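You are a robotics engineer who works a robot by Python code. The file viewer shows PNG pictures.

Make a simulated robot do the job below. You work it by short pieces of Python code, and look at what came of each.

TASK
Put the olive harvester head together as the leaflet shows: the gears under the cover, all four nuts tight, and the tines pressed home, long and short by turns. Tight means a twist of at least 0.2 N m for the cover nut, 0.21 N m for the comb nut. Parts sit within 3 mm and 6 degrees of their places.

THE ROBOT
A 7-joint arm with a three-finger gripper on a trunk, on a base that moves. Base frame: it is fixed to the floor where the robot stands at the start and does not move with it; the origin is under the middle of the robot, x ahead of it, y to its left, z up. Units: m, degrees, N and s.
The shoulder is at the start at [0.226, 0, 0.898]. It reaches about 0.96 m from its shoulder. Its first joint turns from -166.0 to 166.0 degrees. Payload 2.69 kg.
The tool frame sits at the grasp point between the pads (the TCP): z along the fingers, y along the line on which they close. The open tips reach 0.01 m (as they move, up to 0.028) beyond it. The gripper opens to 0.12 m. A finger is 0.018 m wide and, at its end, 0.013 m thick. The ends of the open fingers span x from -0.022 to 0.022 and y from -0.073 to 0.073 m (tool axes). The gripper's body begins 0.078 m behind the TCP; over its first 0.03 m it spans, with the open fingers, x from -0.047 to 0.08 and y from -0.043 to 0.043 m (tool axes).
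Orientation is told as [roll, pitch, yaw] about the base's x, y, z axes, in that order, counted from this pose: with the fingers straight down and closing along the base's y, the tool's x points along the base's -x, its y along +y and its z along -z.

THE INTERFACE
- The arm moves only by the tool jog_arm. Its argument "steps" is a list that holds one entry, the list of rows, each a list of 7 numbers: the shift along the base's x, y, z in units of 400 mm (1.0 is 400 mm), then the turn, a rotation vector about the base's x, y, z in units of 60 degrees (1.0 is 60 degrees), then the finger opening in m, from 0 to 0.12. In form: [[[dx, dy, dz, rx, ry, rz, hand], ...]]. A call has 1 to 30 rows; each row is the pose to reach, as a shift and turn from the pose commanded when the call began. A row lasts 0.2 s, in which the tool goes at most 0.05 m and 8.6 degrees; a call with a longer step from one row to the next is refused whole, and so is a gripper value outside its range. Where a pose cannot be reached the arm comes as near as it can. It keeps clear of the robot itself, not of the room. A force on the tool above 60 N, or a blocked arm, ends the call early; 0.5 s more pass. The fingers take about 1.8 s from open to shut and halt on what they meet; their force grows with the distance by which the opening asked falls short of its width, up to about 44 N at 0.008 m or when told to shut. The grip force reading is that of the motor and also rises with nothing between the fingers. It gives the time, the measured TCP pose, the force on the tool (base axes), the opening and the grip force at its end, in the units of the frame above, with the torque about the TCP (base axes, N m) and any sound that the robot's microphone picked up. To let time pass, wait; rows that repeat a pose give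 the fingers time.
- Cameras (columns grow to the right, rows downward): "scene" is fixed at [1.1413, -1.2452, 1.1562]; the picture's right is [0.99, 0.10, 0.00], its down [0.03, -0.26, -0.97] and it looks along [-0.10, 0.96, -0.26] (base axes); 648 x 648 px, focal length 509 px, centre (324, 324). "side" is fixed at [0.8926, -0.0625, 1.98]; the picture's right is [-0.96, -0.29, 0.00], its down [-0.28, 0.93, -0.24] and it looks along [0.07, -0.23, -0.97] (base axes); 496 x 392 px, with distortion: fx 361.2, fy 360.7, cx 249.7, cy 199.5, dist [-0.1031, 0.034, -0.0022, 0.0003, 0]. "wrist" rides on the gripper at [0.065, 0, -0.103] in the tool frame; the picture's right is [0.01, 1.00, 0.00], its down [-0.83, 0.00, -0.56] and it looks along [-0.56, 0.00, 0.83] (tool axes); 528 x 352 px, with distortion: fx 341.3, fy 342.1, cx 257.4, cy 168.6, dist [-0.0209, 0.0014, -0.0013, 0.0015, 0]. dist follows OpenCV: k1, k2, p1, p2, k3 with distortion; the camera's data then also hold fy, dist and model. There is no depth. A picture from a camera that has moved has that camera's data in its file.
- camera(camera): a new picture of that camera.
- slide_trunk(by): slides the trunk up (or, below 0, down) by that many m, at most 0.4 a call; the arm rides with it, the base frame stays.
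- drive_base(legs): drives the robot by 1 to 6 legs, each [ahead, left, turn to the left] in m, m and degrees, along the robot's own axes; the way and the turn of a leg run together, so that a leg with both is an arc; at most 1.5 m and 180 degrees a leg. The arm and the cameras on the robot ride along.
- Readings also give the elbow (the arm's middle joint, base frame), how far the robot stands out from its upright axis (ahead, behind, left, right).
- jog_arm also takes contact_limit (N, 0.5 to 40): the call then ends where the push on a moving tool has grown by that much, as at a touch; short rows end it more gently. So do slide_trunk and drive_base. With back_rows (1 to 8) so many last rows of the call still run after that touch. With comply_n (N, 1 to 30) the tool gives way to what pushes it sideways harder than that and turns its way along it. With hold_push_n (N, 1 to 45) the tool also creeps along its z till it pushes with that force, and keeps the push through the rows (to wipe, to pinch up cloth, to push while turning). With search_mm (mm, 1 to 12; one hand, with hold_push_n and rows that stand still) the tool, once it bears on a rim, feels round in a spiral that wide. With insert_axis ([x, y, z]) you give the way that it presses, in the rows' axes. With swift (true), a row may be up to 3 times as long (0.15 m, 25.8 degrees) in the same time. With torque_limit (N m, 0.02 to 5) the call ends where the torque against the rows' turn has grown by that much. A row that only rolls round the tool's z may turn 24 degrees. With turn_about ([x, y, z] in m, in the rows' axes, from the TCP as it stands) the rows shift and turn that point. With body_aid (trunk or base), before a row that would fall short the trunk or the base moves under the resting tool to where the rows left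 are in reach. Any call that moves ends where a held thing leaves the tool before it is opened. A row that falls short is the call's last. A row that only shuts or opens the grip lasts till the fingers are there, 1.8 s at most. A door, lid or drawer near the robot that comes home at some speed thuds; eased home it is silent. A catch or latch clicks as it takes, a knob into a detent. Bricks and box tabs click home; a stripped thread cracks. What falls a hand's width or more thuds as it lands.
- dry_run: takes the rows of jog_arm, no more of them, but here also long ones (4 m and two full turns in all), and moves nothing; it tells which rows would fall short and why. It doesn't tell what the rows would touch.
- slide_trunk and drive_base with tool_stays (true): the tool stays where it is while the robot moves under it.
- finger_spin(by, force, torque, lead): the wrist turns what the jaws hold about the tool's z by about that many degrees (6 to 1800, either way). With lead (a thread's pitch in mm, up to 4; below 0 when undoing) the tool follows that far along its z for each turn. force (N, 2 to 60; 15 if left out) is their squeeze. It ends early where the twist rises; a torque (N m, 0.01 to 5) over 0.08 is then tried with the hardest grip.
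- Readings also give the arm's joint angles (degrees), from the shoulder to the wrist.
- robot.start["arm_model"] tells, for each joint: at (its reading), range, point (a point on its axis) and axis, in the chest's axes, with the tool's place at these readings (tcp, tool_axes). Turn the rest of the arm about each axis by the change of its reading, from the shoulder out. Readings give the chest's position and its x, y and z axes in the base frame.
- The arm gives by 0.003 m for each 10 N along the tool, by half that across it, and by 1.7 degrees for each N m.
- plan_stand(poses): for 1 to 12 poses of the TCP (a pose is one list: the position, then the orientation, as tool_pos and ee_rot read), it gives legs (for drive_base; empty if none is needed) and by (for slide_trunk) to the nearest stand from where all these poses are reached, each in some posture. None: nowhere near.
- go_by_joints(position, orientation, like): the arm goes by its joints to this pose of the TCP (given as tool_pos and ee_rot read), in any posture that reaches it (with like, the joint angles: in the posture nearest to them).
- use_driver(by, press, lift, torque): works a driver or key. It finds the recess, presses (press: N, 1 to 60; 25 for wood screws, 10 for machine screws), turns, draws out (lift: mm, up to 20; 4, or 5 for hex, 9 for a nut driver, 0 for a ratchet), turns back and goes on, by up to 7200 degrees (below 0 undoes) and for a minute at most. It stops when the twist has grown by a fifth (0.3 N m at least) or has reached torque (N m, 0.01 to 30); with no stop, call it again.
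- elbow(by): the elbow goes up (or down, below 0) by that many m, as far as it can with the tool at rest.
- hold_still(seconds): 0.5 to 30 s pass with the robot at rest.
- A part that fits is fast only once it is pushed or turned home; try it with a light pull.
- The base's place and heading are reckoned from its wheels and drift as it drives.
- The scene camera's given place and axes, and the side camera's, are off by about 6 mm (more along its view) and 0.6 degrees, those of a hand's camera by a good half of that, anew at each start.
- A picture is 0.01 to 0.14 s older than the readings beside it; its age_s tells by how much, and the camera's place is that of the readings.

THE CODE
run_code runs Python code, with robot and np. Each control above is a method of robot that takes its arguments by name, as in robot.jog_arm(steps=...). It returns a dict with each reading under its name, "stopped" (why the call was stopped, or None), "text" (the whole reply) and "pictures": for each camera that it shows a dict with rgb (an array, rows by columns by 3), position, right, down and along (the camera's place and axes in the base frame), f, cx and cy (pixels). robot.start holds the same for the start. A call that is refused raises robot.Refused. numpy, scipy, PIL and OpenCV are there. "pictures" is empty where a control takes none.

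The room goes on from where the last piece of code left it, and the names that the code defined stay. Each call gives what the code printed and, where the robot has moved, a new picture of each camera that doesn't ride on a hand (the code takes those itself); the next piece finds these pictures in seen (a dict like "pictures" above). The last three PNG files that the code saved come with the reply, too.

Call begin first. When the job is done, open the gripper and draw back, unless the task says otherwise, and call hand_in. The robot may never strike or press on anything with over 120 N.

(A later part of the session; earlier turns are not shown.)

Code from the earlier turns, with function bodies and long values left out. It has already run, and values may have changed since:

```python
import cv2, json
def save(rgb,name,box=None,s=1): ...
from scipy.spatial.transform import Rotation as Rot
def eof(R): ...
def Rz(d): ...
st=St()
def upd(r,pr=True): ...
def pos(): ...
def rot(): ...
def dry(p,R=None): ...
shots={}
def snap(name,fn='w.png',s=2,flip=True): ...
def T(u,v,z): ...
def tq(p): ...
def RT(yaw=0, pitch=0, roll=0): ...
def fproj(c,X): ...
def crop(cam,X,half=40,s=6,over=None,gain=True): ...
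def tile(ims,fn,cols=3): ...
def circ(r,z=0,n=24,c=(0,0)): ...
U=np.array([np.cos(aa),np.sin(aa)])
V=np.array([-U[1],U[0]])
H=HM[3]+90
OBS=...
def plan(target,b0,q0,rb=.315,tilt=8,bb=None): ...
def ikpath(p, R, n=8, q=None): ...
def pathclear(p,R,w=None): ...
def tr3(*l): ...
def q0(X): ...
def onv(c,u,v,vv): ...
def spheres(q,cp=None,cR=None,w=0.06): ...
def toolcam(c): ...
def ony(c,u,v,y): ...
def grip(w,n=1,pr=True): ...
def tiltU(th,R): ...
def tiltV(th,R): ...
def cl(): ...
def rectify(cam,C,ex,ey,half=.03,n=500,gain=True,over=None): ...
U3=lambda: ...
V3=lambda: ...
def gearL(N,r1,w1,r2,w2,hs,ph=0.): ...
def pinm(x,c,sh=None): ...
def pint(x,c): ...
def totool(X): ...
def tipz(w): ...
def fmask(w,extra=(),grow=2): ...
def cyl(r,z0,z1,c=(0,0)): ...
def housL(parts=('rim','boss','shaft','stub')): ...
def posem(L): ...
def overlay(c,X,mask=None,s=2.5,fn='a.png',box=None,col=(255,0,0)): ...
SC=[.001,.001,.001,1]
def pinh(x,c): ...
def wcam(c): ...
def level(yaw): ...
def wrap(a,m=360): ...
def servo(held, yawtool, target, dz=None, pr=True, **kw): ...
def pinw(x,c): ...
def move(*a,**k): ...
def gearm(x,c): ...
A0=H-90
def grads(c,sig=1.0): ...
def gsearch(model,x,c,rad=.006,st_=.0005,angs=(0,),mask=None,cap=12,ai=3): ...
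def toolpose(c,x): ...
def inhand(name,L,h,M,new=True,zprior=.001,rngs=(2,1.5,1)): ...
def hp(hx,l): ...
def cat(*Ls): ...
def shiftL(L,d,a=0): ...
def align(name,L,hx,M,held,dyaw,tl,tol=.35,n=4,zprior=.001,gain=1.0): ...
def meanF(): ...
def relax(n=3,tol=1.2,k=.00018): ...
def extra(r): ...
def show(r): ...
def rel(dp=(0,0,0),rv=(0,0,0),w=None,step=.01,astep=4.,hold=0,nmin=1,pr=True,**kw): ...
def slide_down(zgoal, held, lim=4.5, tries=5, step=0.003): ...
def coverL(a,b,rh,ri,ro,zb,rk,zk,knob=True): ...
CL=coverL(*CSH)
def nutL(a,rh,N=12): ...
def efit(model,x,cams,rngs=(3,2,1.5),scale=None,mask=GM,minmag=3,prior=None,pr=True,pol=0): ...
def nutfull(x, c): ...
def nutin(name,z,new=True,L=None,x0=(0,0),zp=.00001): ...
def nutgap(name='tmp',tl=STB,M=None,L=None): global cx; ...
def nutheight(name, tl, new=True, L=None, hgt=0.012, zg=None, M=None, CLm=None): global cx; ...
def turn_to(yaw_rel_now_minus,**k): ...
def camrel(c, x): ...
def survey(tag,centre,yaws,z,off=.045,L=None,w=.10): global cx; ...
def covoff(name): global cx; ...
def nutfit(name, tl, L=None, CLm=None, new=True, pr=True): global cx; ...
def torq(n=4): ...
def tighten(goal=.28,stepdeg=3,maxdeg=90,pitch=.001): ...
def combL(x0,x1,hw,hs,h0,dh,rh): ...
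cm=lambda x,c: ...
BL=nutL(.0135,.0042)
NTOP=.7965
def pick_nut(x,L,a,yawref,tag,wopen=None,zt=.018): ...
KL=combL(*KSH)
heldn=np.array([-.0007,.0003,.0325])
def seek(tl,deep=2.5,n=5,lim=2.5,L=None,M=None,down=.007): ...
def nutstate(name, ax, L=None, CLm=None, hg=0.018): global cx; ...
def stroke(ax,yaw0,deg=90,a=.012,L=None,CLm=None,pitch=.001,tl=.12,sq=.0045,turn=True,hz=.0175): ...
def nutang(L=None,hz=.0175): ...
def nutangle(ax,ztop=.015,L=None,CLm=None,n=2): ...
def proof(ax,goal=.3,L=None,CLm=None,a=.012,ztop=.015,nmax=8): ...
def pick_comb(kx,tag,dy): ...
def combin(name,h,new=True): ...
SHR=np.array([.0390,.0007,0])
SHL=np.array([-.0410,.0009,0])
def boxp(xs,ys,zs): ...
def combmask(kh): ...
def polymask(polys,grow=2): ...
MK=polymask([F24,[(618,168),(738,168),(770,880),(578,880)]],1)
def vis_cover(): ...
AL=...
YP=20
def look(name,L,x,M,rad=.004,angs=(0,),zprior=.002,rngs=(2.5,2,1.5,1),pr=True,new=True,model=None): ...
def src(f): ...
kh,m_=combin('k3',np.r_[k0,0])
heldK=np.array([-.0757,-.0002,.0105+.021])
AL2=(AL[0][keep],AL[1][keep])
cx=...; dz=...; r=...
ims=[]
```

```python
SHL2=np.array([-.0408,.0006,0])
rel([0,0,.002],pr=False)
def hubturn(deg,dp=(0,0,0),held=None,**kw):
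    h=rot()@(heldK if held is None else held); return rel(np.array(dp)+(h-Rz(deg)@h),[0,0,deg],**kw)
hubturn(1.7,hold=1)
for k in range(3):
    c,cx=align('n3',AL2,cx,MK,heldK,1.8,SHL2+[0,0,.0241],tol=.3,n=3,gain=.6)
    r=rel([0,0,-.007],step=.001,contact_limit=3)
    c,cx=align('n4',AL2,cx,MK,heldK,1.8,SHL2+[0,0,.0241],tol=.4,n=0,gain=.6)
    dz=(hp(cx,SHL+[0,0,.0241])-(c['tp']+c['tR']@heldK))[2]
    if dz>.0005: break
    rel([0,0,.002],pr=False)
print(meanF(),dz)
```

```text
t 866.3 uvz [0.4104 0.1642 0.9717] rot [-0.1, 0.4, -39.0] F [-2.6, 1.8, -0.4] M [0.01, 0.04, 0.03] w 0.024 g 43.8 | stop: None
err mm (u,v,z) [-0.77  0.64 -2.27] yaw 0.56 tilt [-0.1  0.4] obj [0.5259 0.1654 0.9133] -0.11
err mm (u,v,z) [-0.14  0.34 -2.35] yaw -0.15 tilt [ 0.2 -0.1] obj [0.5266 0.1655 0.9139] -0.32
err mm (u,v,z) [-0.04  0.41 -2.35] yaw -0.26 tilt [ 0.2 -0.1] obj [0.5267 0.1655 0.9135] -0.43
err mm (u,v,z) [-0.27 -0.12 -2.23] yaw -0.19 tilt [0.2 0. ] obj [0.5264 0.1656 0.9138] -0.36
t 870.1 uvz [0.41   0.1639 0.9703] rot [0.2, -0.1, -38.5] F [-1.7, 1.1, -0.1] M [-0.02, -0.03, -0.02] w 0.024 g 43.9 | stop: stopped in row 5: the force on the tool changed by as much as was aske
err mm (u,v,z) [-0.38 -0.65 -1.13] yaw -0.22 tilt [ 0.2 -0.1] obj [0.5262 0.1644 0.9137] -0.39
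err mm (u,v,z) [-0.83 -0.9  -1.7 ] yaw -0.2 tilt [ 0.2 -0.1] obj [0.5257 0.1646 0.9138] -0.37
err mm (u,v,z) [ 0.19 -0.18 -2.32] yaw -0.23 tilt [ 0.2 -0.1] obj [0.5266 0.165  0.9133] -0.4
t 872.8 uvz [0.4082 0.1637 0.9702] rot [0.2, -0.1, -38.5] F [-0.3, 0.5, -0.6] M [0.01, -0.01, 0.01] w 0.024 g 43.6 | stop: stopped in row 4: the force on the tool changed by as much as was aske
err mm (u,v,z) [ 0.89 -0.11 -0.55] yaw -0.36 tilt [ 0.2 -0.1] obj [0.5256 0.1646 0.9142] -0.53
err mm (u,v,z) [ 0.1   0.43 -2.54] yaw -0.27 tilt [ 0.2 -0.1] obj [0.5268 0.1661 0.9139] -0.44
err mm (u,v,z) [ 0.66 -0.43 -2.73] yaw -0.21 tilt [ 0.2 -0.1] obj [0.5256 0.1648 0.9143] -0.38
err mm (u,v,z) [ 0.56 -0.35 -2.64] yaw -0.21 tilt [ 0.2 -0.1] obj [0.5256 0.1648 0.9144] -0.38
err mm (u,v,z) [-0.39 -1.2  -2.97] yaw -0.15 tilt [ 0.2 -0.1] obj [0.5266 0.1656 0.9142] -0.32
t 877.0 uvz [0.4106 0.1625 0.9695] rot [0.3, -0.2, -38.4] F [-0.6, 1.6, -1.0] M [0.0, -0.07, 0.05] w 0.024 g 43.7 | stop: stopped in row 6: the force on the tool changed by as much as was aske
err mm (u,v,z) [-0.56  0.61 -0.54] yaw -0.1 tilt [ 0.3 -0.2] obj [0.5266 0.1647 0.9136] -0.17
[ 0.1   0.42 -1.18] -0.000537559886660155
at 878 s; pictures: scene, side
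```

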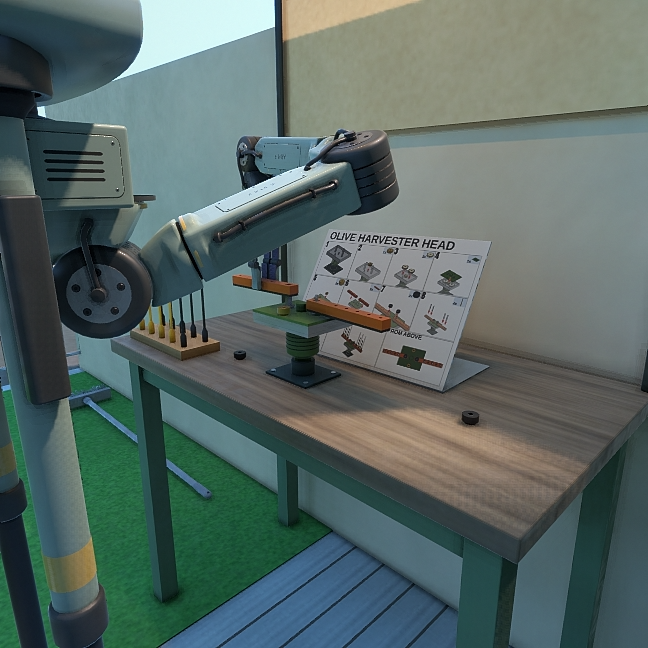

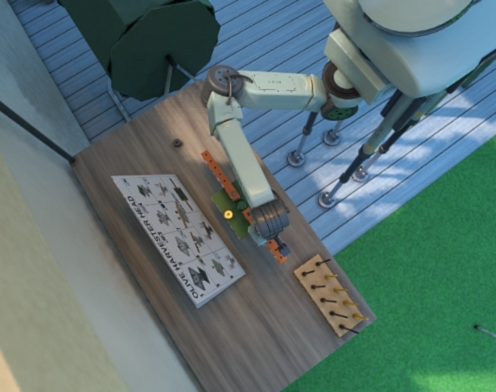

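```python
def wiggle(rad,dz=0,n=12,turns=1,pr=True,**kw):
    rows=[]
    N=n*turns
    for i in range(N):
        a=2*np.pi*(i+1)/n; rr=rad*min(1,(i+1)/3)
        rows.append([rr*np.cos(a)/.4,rr*np.sin(a)/.4,dz*(i+1)/N/.4,0,0,0,st.w])
    rows+= [[0,0,dz/.4,0,0,0,st.w]]*2
    r=upd(robot.jog_arm(steps=[[list(map(float,x)) for x in rows]],**kw),pr); extra(r); return r
c,cx=align('n3',AL2,cx,MK,heldK,1.8,SHL2+[-.0004,0,.0241],tol=.5,n=1,gain=.6)
r=rel([0,0,-.005],step=.001,contact_limit=3)
for k in range(3):
    wiggle(.0008+.0003*k,-.0012)
    c,cx=align('n4',AL2,cx,MK,heldK,1.8,SHL2+[0,0,.0241],tol=.4,n=0,gain=.6)
    dz=(hp(cx,SHL+[0,0,.0241])-(c['tp']+c['tR']@heldK))[2]
    if dz>.0004: break
print(meanF(),dz)
```

```text
err mm (u,v,z) [-0.44  0.4  -2.19] yaw -0.18 tilt [0.1 0. ] obj [0.5263 0.164  0.9131] -0.35
err mm (u,v,z) [-0.27  0.42 -2.23] yaw -0.18 tilt [0.1 0. ] obj [0.5265 0.164  0.9128] -0.35
t 880.3 uvz [0.4091 0.1635 0.9685] rot [0.1, -0.1, -38.5] F [0.4, 0.6, -0.9] M [-0.04, -0.05, 0.01] w 0.024 g 44.0 | stop: stopped in row 4: the force on the tool changed by as much as was aske
t 883.1 uvz [0.4097 0.1635 0.9688] rot [0.2, -0.2, -38.5] F [-3.0, 1.5, 2.0] M [-0.07, -0.04, -0.05] w 0.024 g 43.8 | stop: None
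err mm (u,v,z) [-0.17  0.43 -1.18] yaw -0.03 tilt [ 0.2 -0.2] obj [0.5261 0.1652 0.9123] -0.2
t 886.0 uvz [0.409  0.1655 0.9677] rot [0.1, 0.2, -38.6] F [-3.6, 0.8, 0.1] M [0.0, 0.06, -0.08] w 0.024 g 43.5 | stop: None
err mm (u,v,z) [1.88 0.1  1.66] yaw -0.44 tilt [0.1 0.2] obj [0.5273 0.1664 0.9135] -0.71
[-3.    1.46 -0.39] 0.0016567040806497735
at 887 s; pictures: scene, side
```

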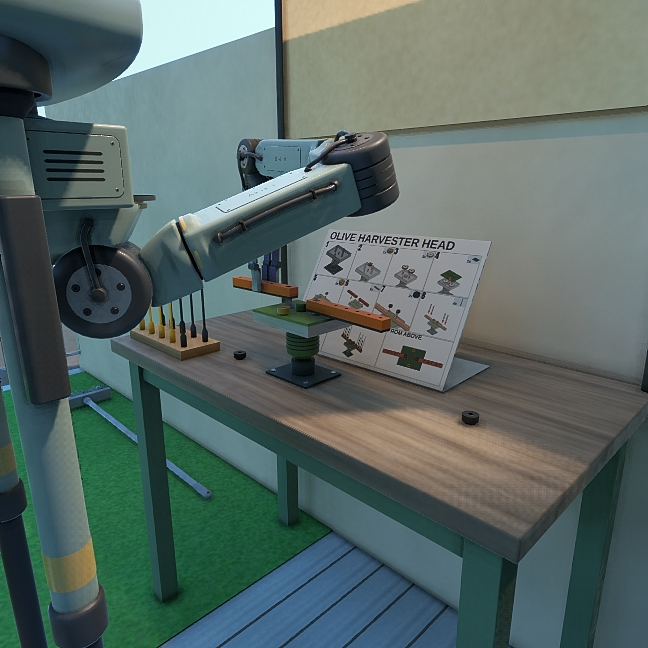

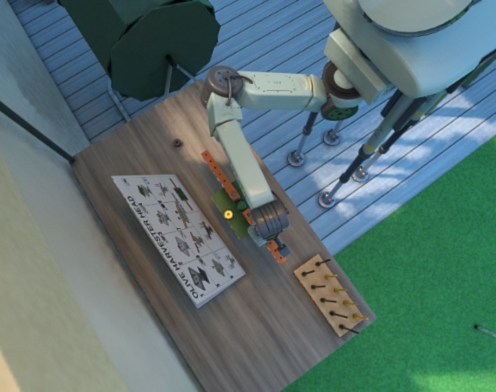

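```python
relax()
left=slide_down(cx[2]+.004,heldK,lim=4.5,step=.002)
c,cx=align('n5',AL2,cx,MK,heldK,1.8,SHL2+[0,0,.004],tol=.35,n=0,gain=.8)
print(meanF()); print(combin('n5',kh,new=False)[0]); snap('n5','a.png',2)
```

```text
F [ 0.39  0.39 -0.93]
t 891.5 uvz [0.409  0.1625 0.9562] rot [0.2, 0.1, -38.5] F [-0.4, 1.3, -2.0] M [0.04, 0.05, -0.02] w 0.024 g 43.0 | stop: stopped in row 8: the force on the tool changed by as much as was aske
  left mm 7.2
  F [-0.46  0.78 -0.81]
t 895.6 uvz [0.4086 0.1644 0.9494] rot [0.1, -0.2, -38.4] F [0.1, 0.2, 0.5] M [-0.02, -0.11, 0.01] w 0.024 g 44.2 | stop: stopped in row 5: the force on the tool changed by as much as was aske
  left mm 0.4
err mm (u,v,z) [ 1.27 -0.08 -1.25] yaw -0.1 tilt [ 0.1 -0.2] obj [0.5264 0.1657 0.9129] -0.17
[-0.28  0.38  0.35]
fit [ -0.0756  -0.0003   0.0101 180.2632  -0.1377] n 53 med 0.26
[ -0.0756  -0.0003   0.0101 180.2632  -0.1377]
at 896 s; pictures: scene, side, a.png
```

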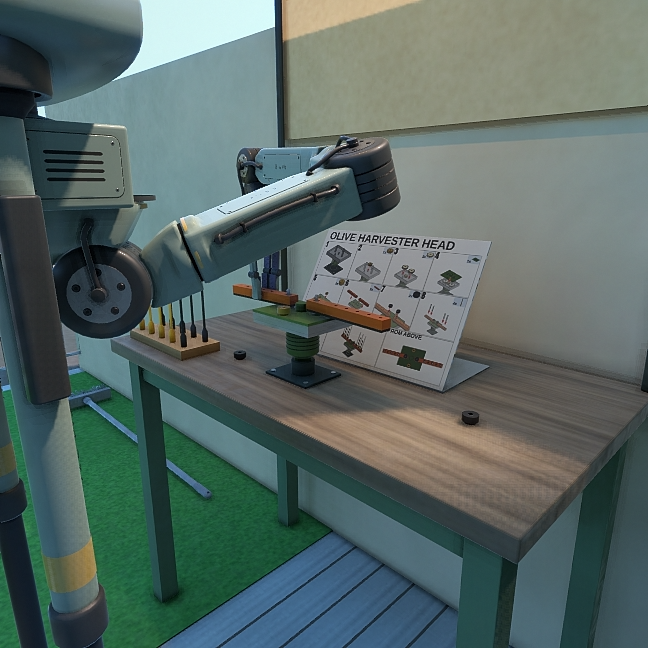

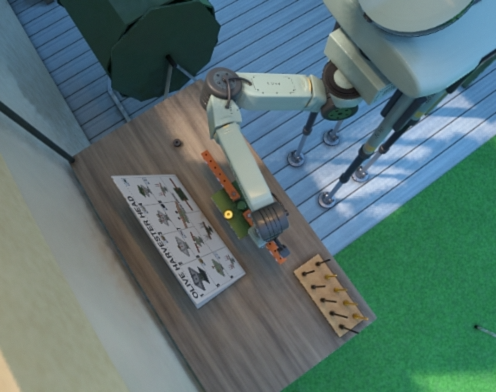

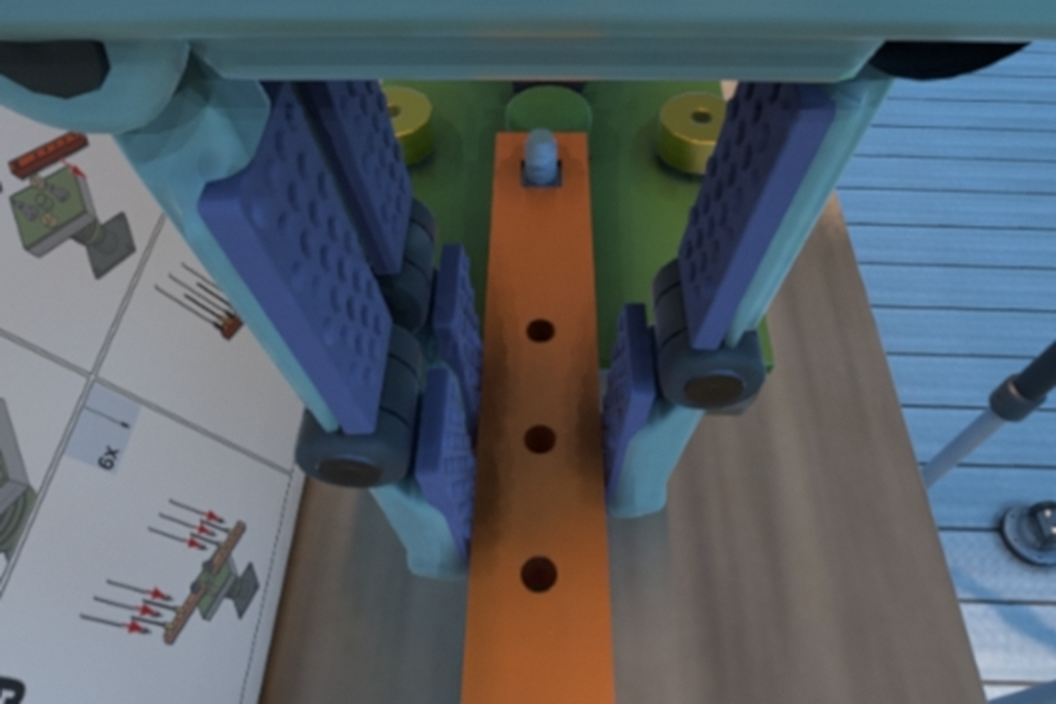

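```python
r=rel([0,0,-.003],step=.001,contact_limit=6)
c,cx=align('n5',AL2,cx,MK,heldK,1.8,SHL2+[0,0,.004],tol=.35,n=0,gain=.8)
rel([0,0,.002],hold=1); relax()
rel(w=.038,hold=1)
rel([0,0,.055],step=.01,hold=1)
OBS['combL']=(np.array([.315,.150,.915]),np.array([.502,.18,.942]))
snap('n6','a.png',2); cl()
```

```text
t 897.1 uvz [0.4084 0.1642 0.9491] rot [0.4, -0.3, -38.5] F [0.6, 0.3, 1.8] M [-0.11, -0.19, 0.06] w 0.024 g 43.4 | stop: None
err mm (u,v,z) [ 1.38 -0.03 -1.43] yaw -0.2 tilt [ 0.4 -0.3] obj [0.5264 0.1655 0.9126] -0.37
t 897.6 uvz [0.4084 0.1637 0.9492] rot [0.3, -0.4, -38.1] F [2.3, 3.1, 0.7] M [-0.02, -0.13, 0.28] w 0.024 g 43.6 | stop: None
  F [0.83 1.41 0.49]
t 901.6 uvz [0.4088 0.1638 0.9488] rot [0.2, -0.2, -38.3] F [0.39, 0.16, 0.13] M [0.01, -0.01, -0.01] w 0.0383 g 0.0 | stop: None
t 903.2 uvz [0.4075 0.1664 1.0061] rot [0.3, -0.2, -38.3] F [0.0, 0.3, 0.3] M [-0.03, 0.03, 0.0] w 0.0383 g 0.0 | stop: None
  q [29.5, 113.1, -76.0, 103.5, -64.4, 97.3, -13.4] elb [0.7502 0.0616 1.1765] tcp [0.4075 0.1664 1.0061] {}
at 903 s; pictures: scene, side, a.png
```

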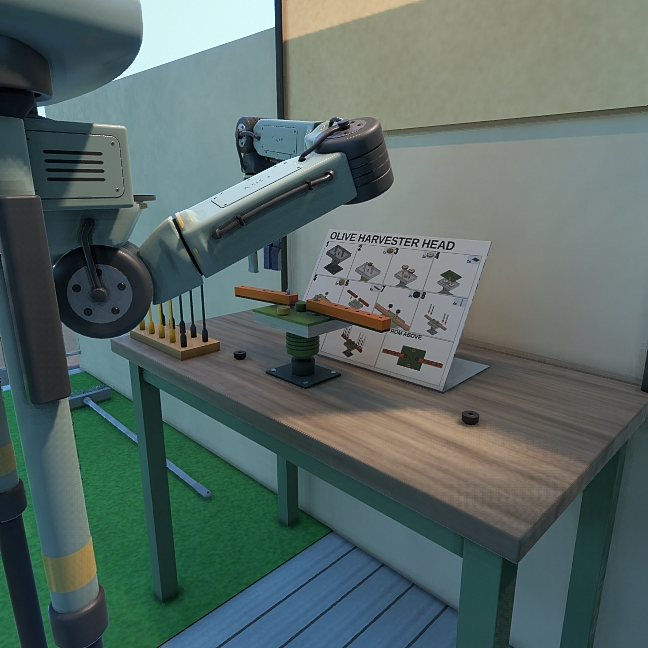

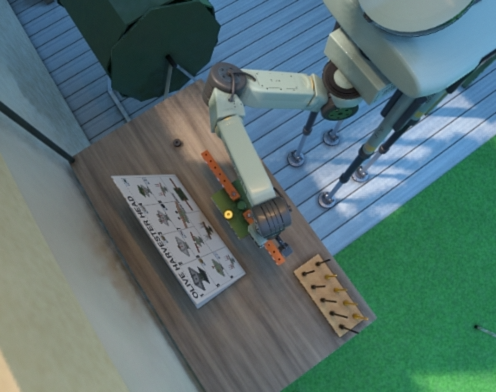

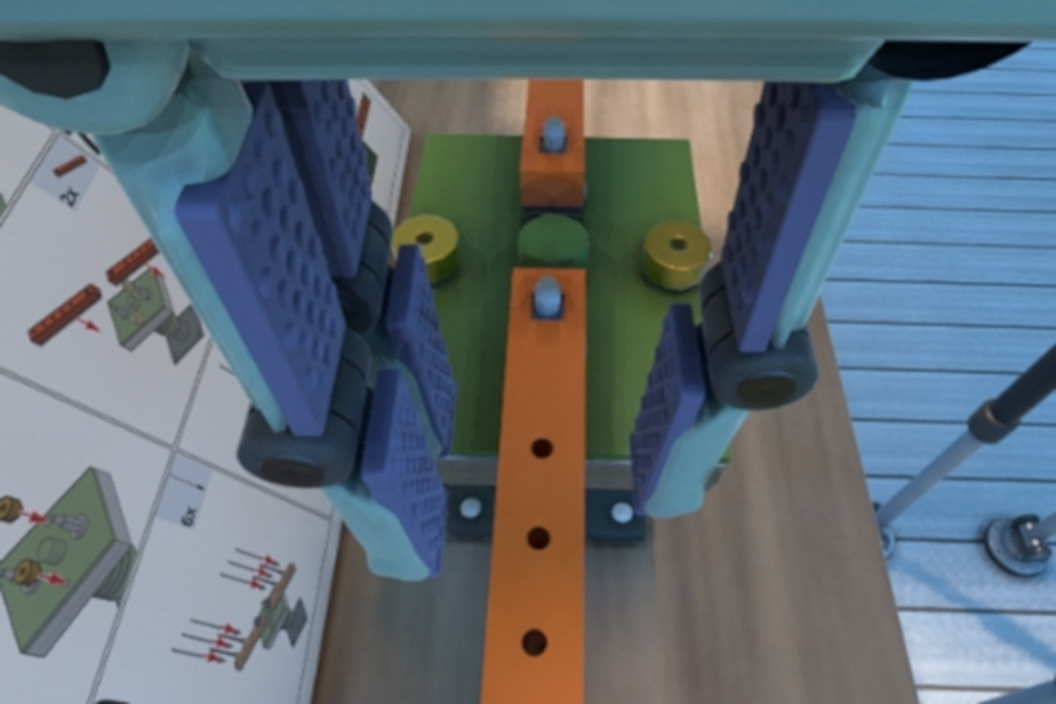

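```python
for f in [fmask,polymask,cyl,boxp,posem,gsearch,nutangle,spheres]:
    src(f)
print(np.unique(BL[0][:,2].round(4)), len(BL[0]), heldn, NTOP)
```

```text
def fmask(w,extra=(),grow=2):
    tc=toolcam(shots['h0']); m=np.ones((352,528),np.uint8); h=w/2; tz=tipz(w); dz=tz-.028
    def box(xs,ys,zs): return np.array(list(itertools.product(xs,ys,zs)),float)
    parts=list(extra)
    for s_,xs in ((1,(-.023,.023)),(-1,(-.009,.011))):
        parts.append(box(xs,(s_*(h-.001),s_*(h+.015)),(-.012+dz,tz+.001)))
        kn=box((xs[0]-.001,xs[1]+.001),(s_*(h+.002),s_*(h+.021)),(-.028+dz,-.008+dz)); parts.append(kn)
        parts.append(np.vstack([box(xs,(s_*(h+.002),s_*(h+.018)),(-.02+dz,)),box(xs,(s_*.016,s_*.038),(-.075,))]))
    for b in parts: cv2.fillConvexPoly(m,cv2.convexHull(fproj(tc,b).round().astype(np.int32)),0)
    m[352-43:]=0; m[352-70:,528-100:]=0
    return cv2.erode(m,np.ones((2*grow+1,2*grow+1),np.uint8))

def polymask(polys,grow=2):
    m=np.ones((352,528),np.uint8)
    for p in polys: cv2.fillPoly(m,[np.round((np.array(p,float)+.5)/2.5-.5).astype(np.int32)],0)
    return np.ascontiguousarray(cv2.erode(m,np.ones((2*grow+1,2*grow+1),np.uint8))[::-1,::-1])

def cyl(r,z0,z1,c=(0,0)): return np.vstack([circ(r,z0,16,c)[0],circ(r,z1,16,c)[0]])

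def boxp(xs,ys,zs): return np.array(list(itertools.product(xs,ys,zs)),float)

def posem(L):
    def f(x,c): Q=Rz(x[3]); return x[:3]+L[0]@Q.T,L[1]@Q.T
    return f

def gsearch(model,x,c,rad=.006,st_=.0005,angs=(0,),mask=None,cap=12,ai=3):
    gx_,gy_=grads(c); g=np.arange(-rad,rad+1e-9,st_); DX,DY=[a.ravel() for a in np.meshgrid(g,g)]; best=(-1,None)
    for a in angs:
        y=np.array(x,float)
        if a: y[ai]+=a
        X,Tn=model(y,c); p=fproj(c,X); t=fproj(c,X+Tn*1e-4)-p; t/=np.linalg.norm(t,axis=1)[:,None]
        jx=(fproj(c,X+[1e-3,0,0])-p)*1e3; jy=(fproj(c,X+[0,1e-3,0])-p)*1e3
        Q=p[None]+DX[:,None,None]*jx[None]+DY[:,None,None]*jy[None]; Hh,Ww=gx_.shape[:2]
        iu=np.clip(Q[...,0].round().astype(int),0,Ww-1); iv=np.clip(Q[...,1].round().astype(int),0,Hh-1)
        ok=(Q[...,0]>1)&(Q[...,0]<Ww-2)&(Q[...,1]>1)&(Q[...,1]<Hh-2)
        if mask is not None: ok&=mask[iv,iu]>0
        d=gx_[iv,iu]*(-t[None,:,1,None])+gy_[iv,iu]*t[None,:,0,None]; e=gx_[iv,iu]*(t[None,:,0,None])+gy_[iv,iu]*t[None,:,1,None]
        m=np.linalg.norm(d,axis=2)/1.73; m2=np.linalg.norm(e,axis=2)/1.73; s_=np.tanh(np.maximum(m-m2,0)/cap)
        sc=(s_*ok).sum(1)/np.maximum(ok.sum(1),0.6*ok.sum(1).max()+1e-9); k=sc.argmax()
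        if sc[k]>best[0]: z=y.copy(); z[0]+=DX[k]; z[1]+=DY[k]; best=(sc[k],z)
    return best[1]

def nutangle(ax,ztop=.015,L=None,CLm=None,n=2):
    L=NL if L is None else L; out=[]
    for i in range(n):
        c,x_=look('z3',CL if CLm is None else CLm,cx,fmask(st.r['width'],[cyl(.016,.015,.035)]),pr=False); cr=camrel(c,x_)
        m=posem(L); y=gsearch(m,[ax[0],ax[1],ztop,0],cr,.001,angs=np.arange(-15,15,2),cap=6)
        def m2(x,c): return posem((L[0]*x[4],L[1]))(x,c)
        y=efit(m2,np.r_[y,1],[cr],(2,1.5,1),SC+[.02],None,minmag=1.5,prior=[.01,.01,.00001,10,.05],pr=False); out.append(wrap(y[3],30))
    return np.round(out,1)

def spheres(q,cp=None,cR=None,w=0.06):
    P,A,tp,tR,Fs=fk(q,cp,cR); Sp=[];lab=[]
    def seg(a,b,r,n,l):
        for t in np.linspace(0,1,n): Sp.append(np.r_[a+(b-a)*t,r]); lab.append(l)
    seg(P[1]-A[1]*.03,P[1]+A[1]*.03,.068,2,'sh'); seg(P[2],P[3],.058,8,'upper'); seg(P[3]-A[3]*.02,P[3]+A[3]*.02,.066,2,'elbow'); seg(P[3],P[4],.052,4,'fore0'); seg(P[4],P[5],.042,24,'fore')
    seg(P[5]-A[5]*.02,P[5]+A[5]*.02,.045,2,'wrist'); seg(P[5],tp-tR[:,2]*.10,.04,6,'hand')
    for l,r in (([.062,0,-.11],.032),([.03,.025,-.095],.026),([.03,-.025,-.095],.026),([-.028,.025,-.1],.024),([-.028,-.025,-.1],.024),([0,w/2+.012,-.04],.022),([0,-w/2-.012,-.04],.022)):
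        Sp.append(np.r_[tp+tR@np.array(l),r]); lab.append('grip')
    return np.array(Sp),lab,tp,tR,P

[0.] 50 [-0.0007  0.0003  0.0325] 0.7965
at 903 s; pictures: none, as the robot has not moved
```

```python
move(T(.45,.15,1.015),RT(-90),w=.041,step=.02,pr=False)
print(dry(T(.87,.2,1.015),RT(-90)))
move(T(.865,.205,1.015),RT(-90),step=.025); cl()
move(T(.868,.208,.87),RT(-90),step=.02,hold=2); cl()
bx=np.r_[T(.870,.208,NTOP),A0]
c,bx=look('b1',BL,bx,fmask(.041,grow=0),.008,range(-15,15,3),zprior=.0003); print(tq(bx),bx[3]-A0)
tile([crop(c,bx[:3],45,6),crop(c,bx[:3],45,6,over=posem(BL)(bx,c)[0])],'a.png',2); save(c['rgb'][::-1,::-1],'b.png',None,2)
```

```text
every row is in reach
t 908.1 uvz [0.8631 0.2034 1.0103] rot [-0.3, 0.1, -40.3] F [0.4, -0.1, -0.1] M [0.03, 0.0, 0.0] w 0.0415 g 0.0 | stop: None
  q [78.0, 108.3, -75.4, 91.8, -70.4, 103.4, -71.4] elb [ 0.9407 -0.1326  1.1528] tcp [0.8631 0.2034 1.0103] {}
t 910.1 uvz [0.8684 0.2075 0.8732] rot [-0.2, 0.0, -40.3] F [-0.13, -0.24, -0.46] M [0.02, 0.04, 0.01] w 0.0415 g 0.0 | stop: None
  q [79.5, 98.2, -85.9, 99.4, -81.1, 92.8, -69.6] elb [ 0.9632 -0.1397  1.0815] tcp [0.8684 0.2075 0.8732] {'combR': (0.054, 'grip')}
fit [  1.286   -0.4868   0.7965 -33.9674] n 45 med 0.35
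[0.8734 0.2107 0.7965] 6.16208501204602
at 910 s; pictures: scene, side, a.png, b.png
```

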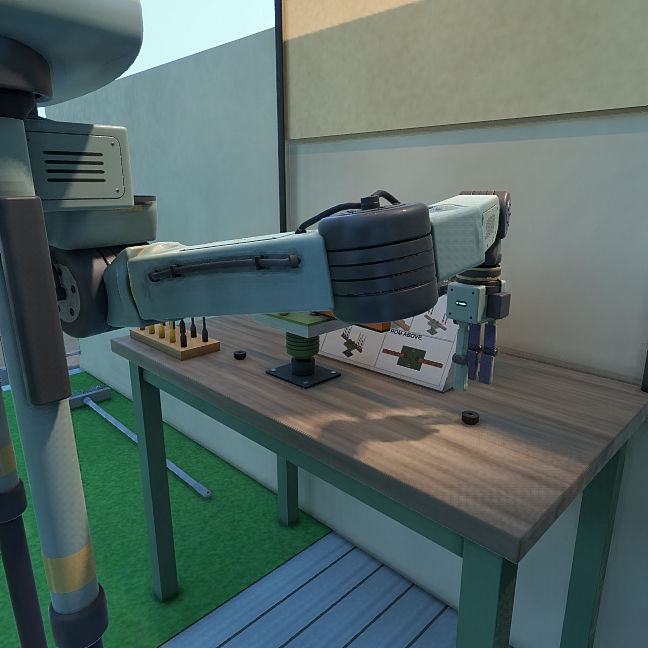

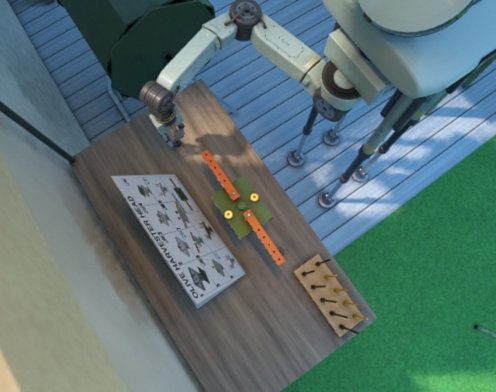

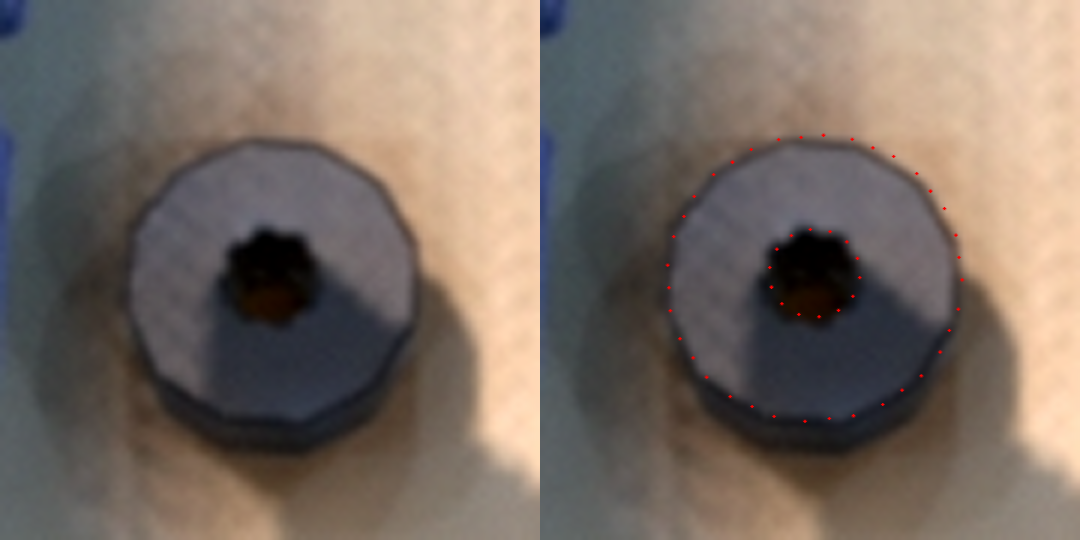

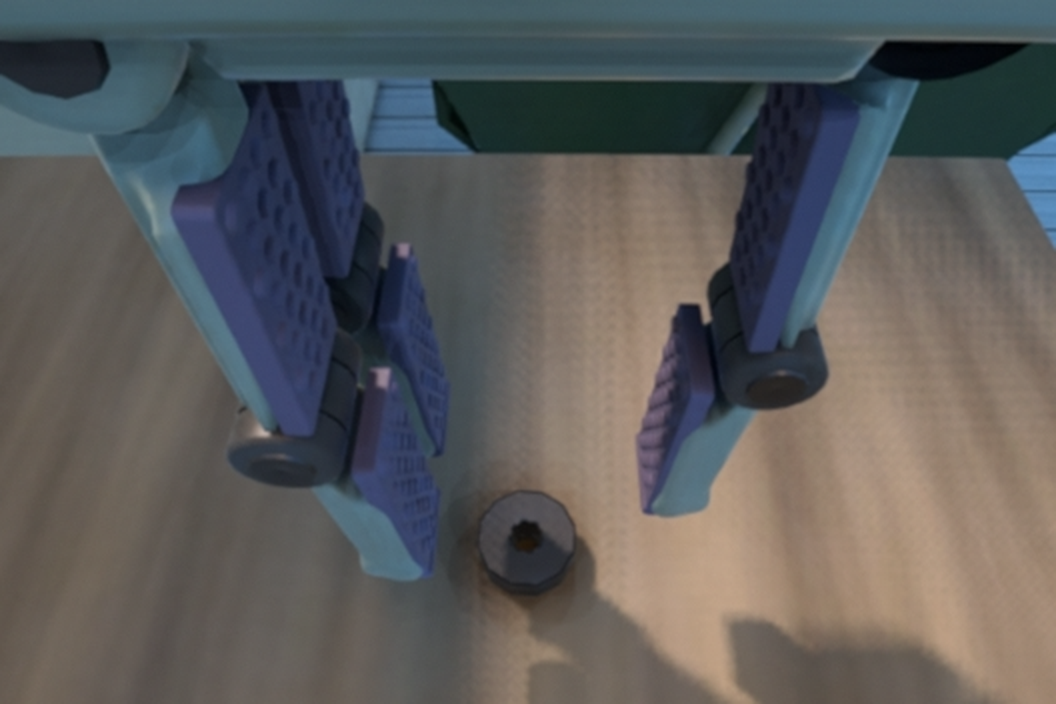

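```python
bx[3]=A0-1
nh,im=pick_nut(bx,BL,.0135,A0,'b2'); cl()
tc=toolcam(shots['b2c'])
tile([crop(tc,nh[:3],55,6),crop(tc,nh[:3],55,6,over=nh[:3]+BL[0]@Rz(nh[3]).T)],'a.png',2)
```

```text
[-0.0006  0.0005  0.0356  2.3109]
t 913.7 uvz [0.8718 0.2114 0.8145] rot [0.2, -0.3, -43.5] F [0.2, -0.6, 0.4] M [0.02, 0.03, -0.02] w 0.0415 g 0.1 | stop: None
  [-0.0014 -0.0004  0.018  -3.0121]
  [-0.0001  0.0003  0.017  -1.1579]
t 916.5 uvz [0.8717 0.2104 0.8135] rot [0.2, -0.2, -43.5] F [-0.06, -0.18, -0.11] M [0.01, -0.04, 0.01] w 0.0256 g 41.7 | stop: None
fit [-0.0001  0.0005  0.017   0.0283] n 43 med 0.21
  q [79.5, 97.0, -88.0, 99.5, -83.1, 90.8, -66.6] elb [ 0.9605 -0.1402  1.0756] tcp [0.8719 0.2111 0.8502] {'combR': (0.051, 'grip')}
at 918 s; pictures: scene, side, a.png
```

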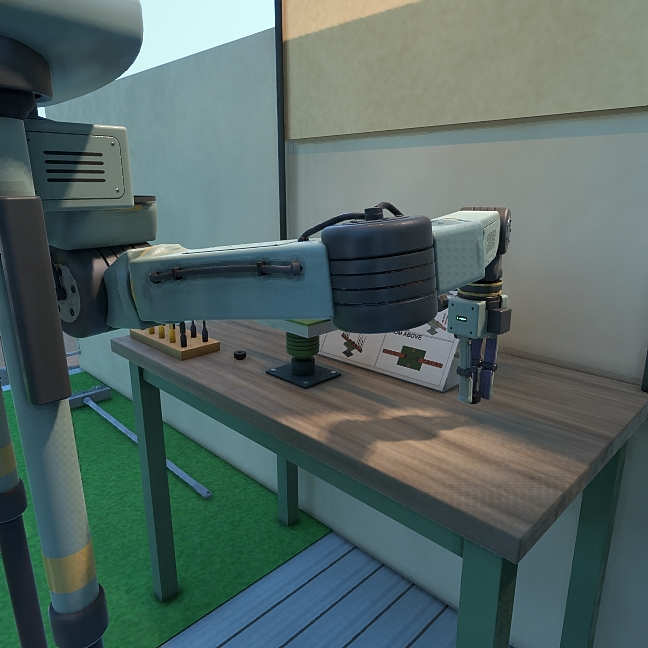

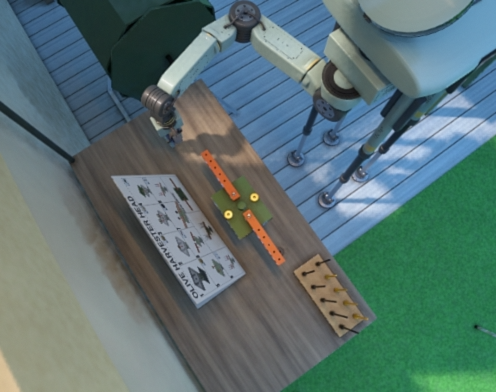

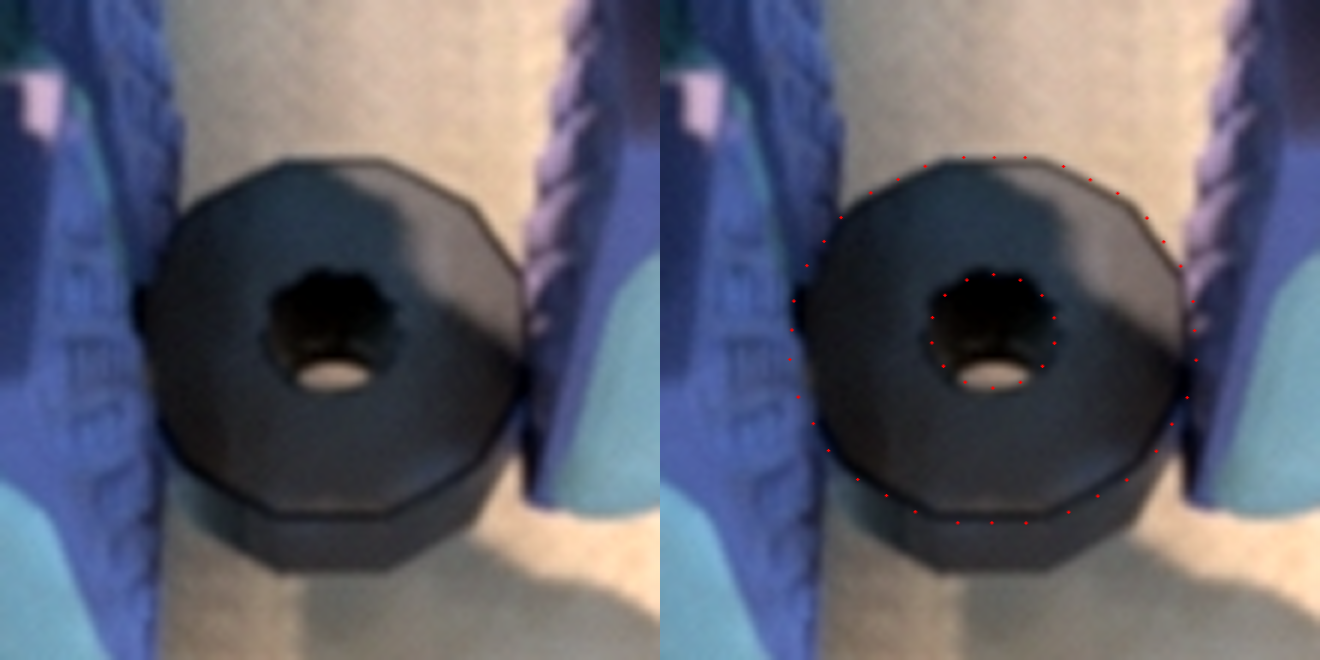

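```python
P_=BL[0].copy(); o=np.linalg.norm(P_[:,:2],axis=1)>.008; P_[o]*=26.1/27; P_[~o]*=1.06; BL2=(P_,BL[1])
nh,im=nutin('b2c',.017,new=False,L=BL2)
heldn=np.r_[nh[:2],.032]
COMBS=[boxp((.021,.21),(-.016,.016),(.003,.027)),boxp((-.212,-.023),(-.016,.016),(.003,.027))]
EXTRA=[]
def omask(c,x,M):
    m=M.copy()
    for b in COMBS+EXTRA:
        X=x[:3]+b@Rz(x[3]).T
        # cut the box into slices so that only parts in front of the camera are drawn
        lo,hi=b.min(0),b.max(0); xs=np.linspace(lo[0],hi[0],9)
        for a_,b_ in zip(xs[:-1],xs[1:]):
            X=x[:3]+boxp((a_,b_),(lo[1],hi[1]),(lo[2],hi[2]))@Rz(x[3]).T
            d=(X-c['position']); al=np.array(c['along']); cs=(d@al)/np.linalg.norm(d,axis=1)
            if cs.min()<.5: continue
            cv2.fillConvexPoly(m,cv2.convexHull(fproj(c,X).round().astype(np.int32)),0)
    return m
def lookA(name,M,rad=.004,pr=False,new=True,zprior=.002,L=None):
    global cx
    c=wcam(snap(name,None) if new else shots[name]); m=omask(c,cx,M); model=posem(AL3 if L is None else L)
    x=gsearch(model,cx,c,rad,.0005,(0,),m); cx=efit(model,x,[c],(2.5,2,1.5,1),SC,m,pr=pr,prior=[.02,.02,zprior,YP]); st.m=m
    return c
keep=~((np.abs(AL[0][:,0])>.02)&(np.abs(AL[0][:,0])<.06)&(np.abs(AL[0][:,1])<.018)); AL3=(AL[0][keep],AL[1][keep]); print(keep.sum())
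MN=fmask(.026,[cyl(.015,.016,.033)])
move(np.r_[pos()[:2],1.01],None,step=.025,pr=False)
tip=hp(cx,SHR+[0,0,.0374])
move(np.r_[tip[:2],1.01],RT(0),step=.02,astep=6,hold=2); cl()
c=lookA('r1',MN,.006,True); print(tq(cx))
overlay(c,np.vstack([posem(AL3)(cx,c)[0],posem(circ(.003,.0374,16,SHR[:2]))(cx,c)[0]]),st.m,2,'a.png')
```

```text
fit [-0.0005  0.0003  0.017  -1.6732] n 43 med 0.25
284
t 923.2 uvz [0.5663 0.1652 1.0084] rot [0.1, -0.2, 49.9] F [-0.41, -0.04, -0.07] M [0.01, -0.01, 0.0] w 0.0256 g 42.2 | stop: None
  q [52.3, 105.4, -67.0, 112.3, -66.4, 104.2, -113.8] elb [ 0.8724 -0.0043  1.1404] tcp [0.5663 0.1652 1.0084] {}
fit [  0.9918  -0.2968   0.914  -40.3231] n 40 med 0.14
[0.526  0.1664 0.914 ]
at 923 s; pictures: scene, side, a.png
```

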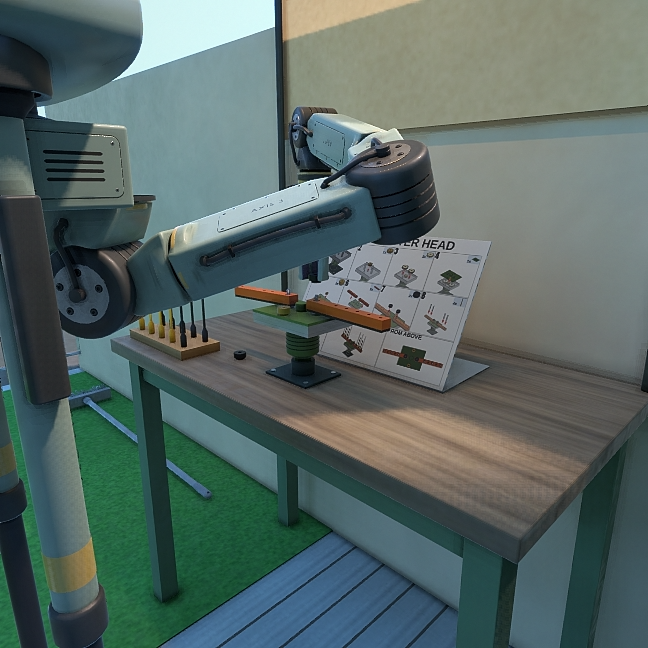

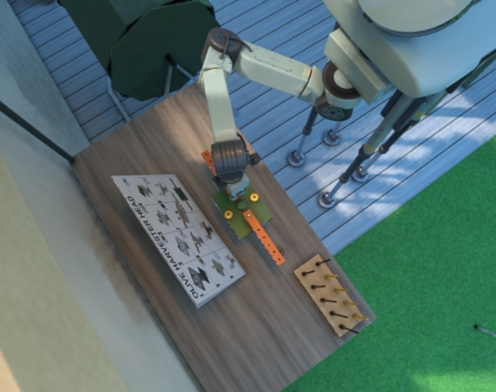

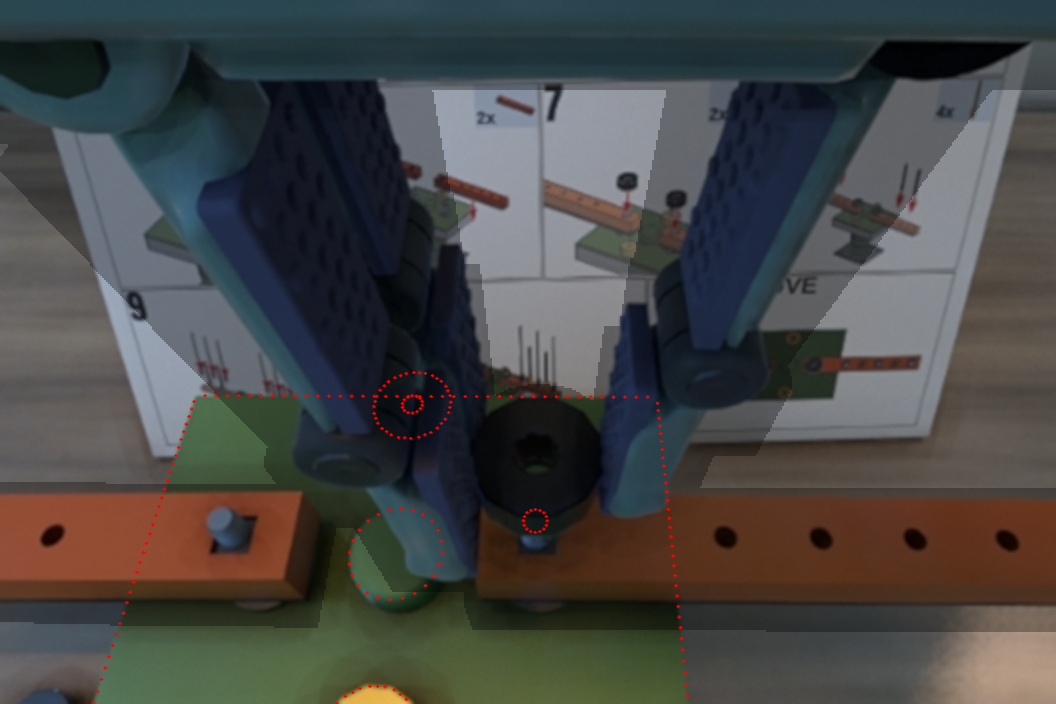

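```python
print(KL[0].shape, KL[0].min(0), KL[0].max(0))
# denser comb model: top outline + holes
def seg_(a,b,n):
    a=np.array(a,float);b=np.array(b,float); t=(np.arange(n)+.5)/n; return a+(b-a)*t[:,None],np.tile((b-a)/np.linalg.norm(b-a),(n,1))
HX=[.050+.026*i for i in range(5)]
KO=cat(seg_([-.0167,.012,0],[.167,.012,0],30),seg_([-.0167,-.012,0],[.167,-.012,0],30),seg_([-.0167,-.012,0],[-.0167,.012,0],5),seg_([.167,-.012,0],[.167,.012,0],5))
KH=[circ(.0029,0,10,(h,0)) for h in HX]
KD=cat(KO,*KH)
SH=[np.array([.039,.0007,0]),np.array([-.0408,.0006,0])]
kp=np.array([0.,2.,0.,2.,.026,.026])  # yawR, droopR, yawL, droopL, topR, topL
def combT(i,k):
    Q=Rz(180*i+k[2*i])@Rot.from_euler('y',k[2*i+1],degrees=True).as_matrix(); return SH[i]+[0,0,k[4+i]],Q
def hidden(X,o,boxes):
    out=np.zeros(len(X),bool)
    for b in boxes:
        lo,hi=b.min(0),b.max(0); d=o-X
        with np.errstate(divide='ignore',invalid='ignore'):
            t1=(lo-X)/d; t2=(hi-X)/d
        tn=np.minimum(t1,t2).max(1); tf=np.maximum(t1,t2).min(1); out|=(tn<tf)&(tf>0)&(tn<1)
    return out
TIPS=[circ(.003,.0374,12,SH[i][:2]) for i in (0,1)]
ADD=[TIPS[0],TIPS[1]]; KM=[KD,KD]
def lookB(name,M,rad=.003,pr=False,new=True,zprior=.002,kpri=(.7,.5),upk=True):
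    global cx,kp
    c=wcam(snap(name,None) if new else shots[name]); o=Rz(cx[3]).T@(c['position']-cx[:3])
    v=~hidden(AL3[0],o,COMBS+EXTRA); A=cat((AL3[0][v],AL3[1][v]),*ADD)
    Ks=[]
    for i in (0,1):
        p,Q=combT(i,kp); v=~hidden(p+KM[i][0]@Q.T,o,EXTRA); Ks.append((KM[i][0][v],KM[i][1][v]))
    def model(x,c):
        k=np.r_[x[4:8],kp[4:]]; Xs=[A[0]];Ts=[A[1]]
        for i in (0,1):
            p,Q=combT(i,k); Xs.append(p+Ks[i][0]@Q.T); Ts.append(Ks[i][1]@Q.T)
        Q=Rz(x[3]); return x[:3]+np.vstack(Xs)@Q.T,np.vstack(Ts)@Q.T
    x=gsearch(model,np.r_[cx,kp[:4]],c,rad,.0005,(0,),M)
    x=efit(model,x,[c],(2.5,2,1.5,1),SC+[.2]*4,M,pr=pr,prior=[.02,.02,zprior,YP,kpri[0],kpri[1],kpri[0],kpri[1]])
    cx=x[:4]; st.X=model(x,c)[0]; st.k=x[4:]
    if upk: kp[:4]=x[4:]
    return c
c=lookB('r1',MN,new=False,pr=True,kpri=(3,1)); c=lookB('r1',MN,new=False,pr=True); print(tq(cx),kp)
overlay(c,st.X,MN,2,'a.png')
```

```text
(104, 3) [-0.0167 -0.0122  0.    ] [0.1671 0.0122 0.    ]
fit [  0.9922  -0.2972   0.9151 -40.1191   0.0469   2.2763   0.1779   1.1248] n 157 med 0.15
fit [  0.9922  -0.2972   0.9151 -40.121    0.0546   2.2929   0.2041   1.0525] n 157 med 0.15
[0.5266 0.1663 0.9151] [0.0546 2.2929 0.2041 1.0525 0.026  0.026 ]
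at 923 s; pictures: a.png
```

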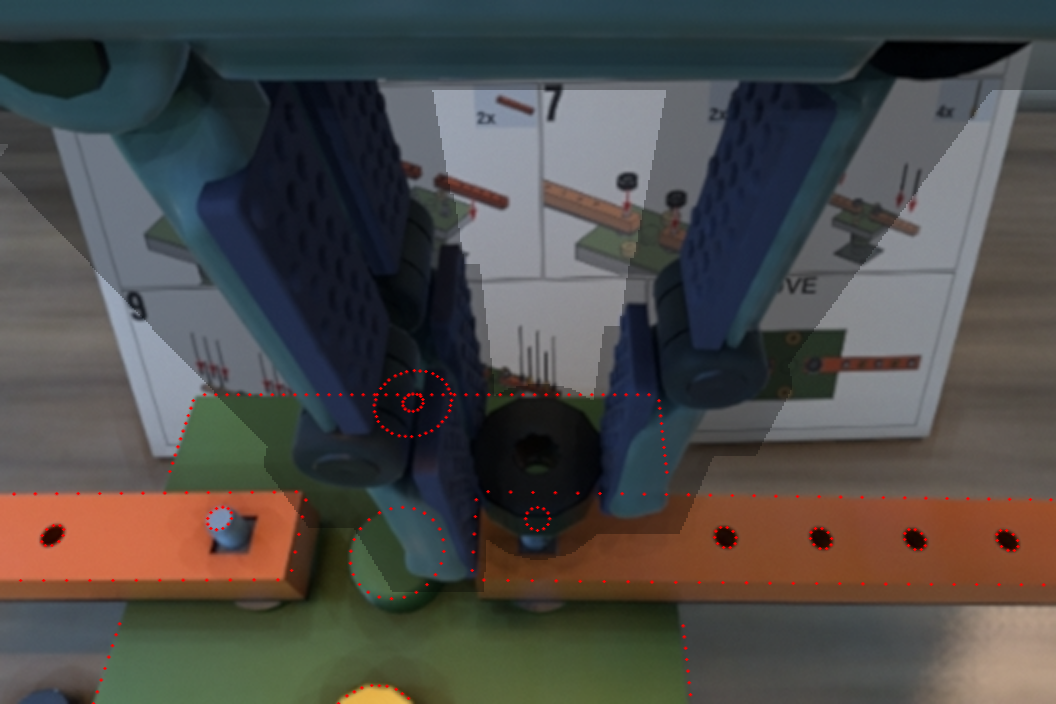

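```python
def nutgap(name='tmp',tl=None,M=None,L=None):
    c=lookB(name,MN if M is None else M); e=(hp(cx,tl)-(c['tp']+c['tR']@heldn))*1000
    print('  tip - nut bottom (u,v,z)',np.r_[e[:2]@U,e[:2]@V,e[2]].round(2),'yaw',round(eof(c['tR'])[2]-H,1),'k',kp[:4].round(1)); return e
TR=SH[0]+[0,0,.0374]; TL=SH[1]+[0,0,.0374]
heldn=np.array([-.0003,.0004,.032])
servo(heldn,H,hp(cx,TR)+[0,0,.005],step=.004,hold=2,contact_limit=3)
e=nutgap('r2',TR)
if np.linalg.norm(e[:2])>.4: rel(np.r_[e[:2]/1000*.8,0],hold=1,pr=False)
e=seek(TR,deep=1.5,n=4,down=.007)
snap('r3','a.png',2)
```

```text
shift mm (u,v,z) [ -0.31   1.49 -18.86] turn [-0.22  0.05 -0.03]
t 924.8 uvz [0.5633 0.1653 0.9894] rot [-0.1, 0.3, 49.6] F [0.04, 0.26, -0.1] M [0.03, 0.01, 0.01] w 0.0256 g 42.1 | stop: None
  tip - nut bottom (u,v,z) [ 1.95  1.72 -6.01] yaw -0.3 k [0.3 2.4 0.5 1. ]
  tip - nut bottom (u,v,z) [ 0.93  0.54 -6.15] yaw -0.3 k [0.5 2.3 0.6 0.9]
  tip - nut bottom (u,v,z) [-0.75  0.06 -5.97] yaw -0.3 k [0.5 2.3 0.6 0.9]
t 928.2 uvz [0.5679 0.1665 0.984 ] rot [-0.1, 0.3, 49.6] F [-0.5, -0.2, 1.3] M [-0.02, -0.05, -0.02] w 0.0256 g 42.3 | stop: stopped in row 7: the force on the tool changed by as much as was aske
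  tip - nut bottom (u,v,z) [-2.74  0.09 -0.13] yaw -0.3 k [0.5 2.4 0.6 0.9]
  tip - nut bottom (u,v,z) [-1.97 -0.59 -0.24] yaw -0.3 k [0.5 2.2 0.5 0.9]
  tip - nut bottom (u,v,z) [-1.98 -0.57 -0.23] yaw -0.3 k [0.5 2.2 0.4 0.9]
  tip - nut bottom (u,v,z) [-0.24 -0.45  0.14] yaw -0.2 k [0.6 1.8 0.6 1. ]
t 931.2 uvz [0.565  0.1658 0.9786] rot [-0.2, 0.1, 49.5] F [0.2, -0.2, 0.7] M [0.03, 0.0, -0.03] w 0.0256 g 42.1 | stop: stopped in row 7: the force on the tool changed by as much as was aske
  tip - nut bottom (u,v,z) [-0.09  0.24  5.82] yaw -0.4 k [0.4 1.9 0.6 1. ]
at 931 s; pictures: scene, side, a.png
```

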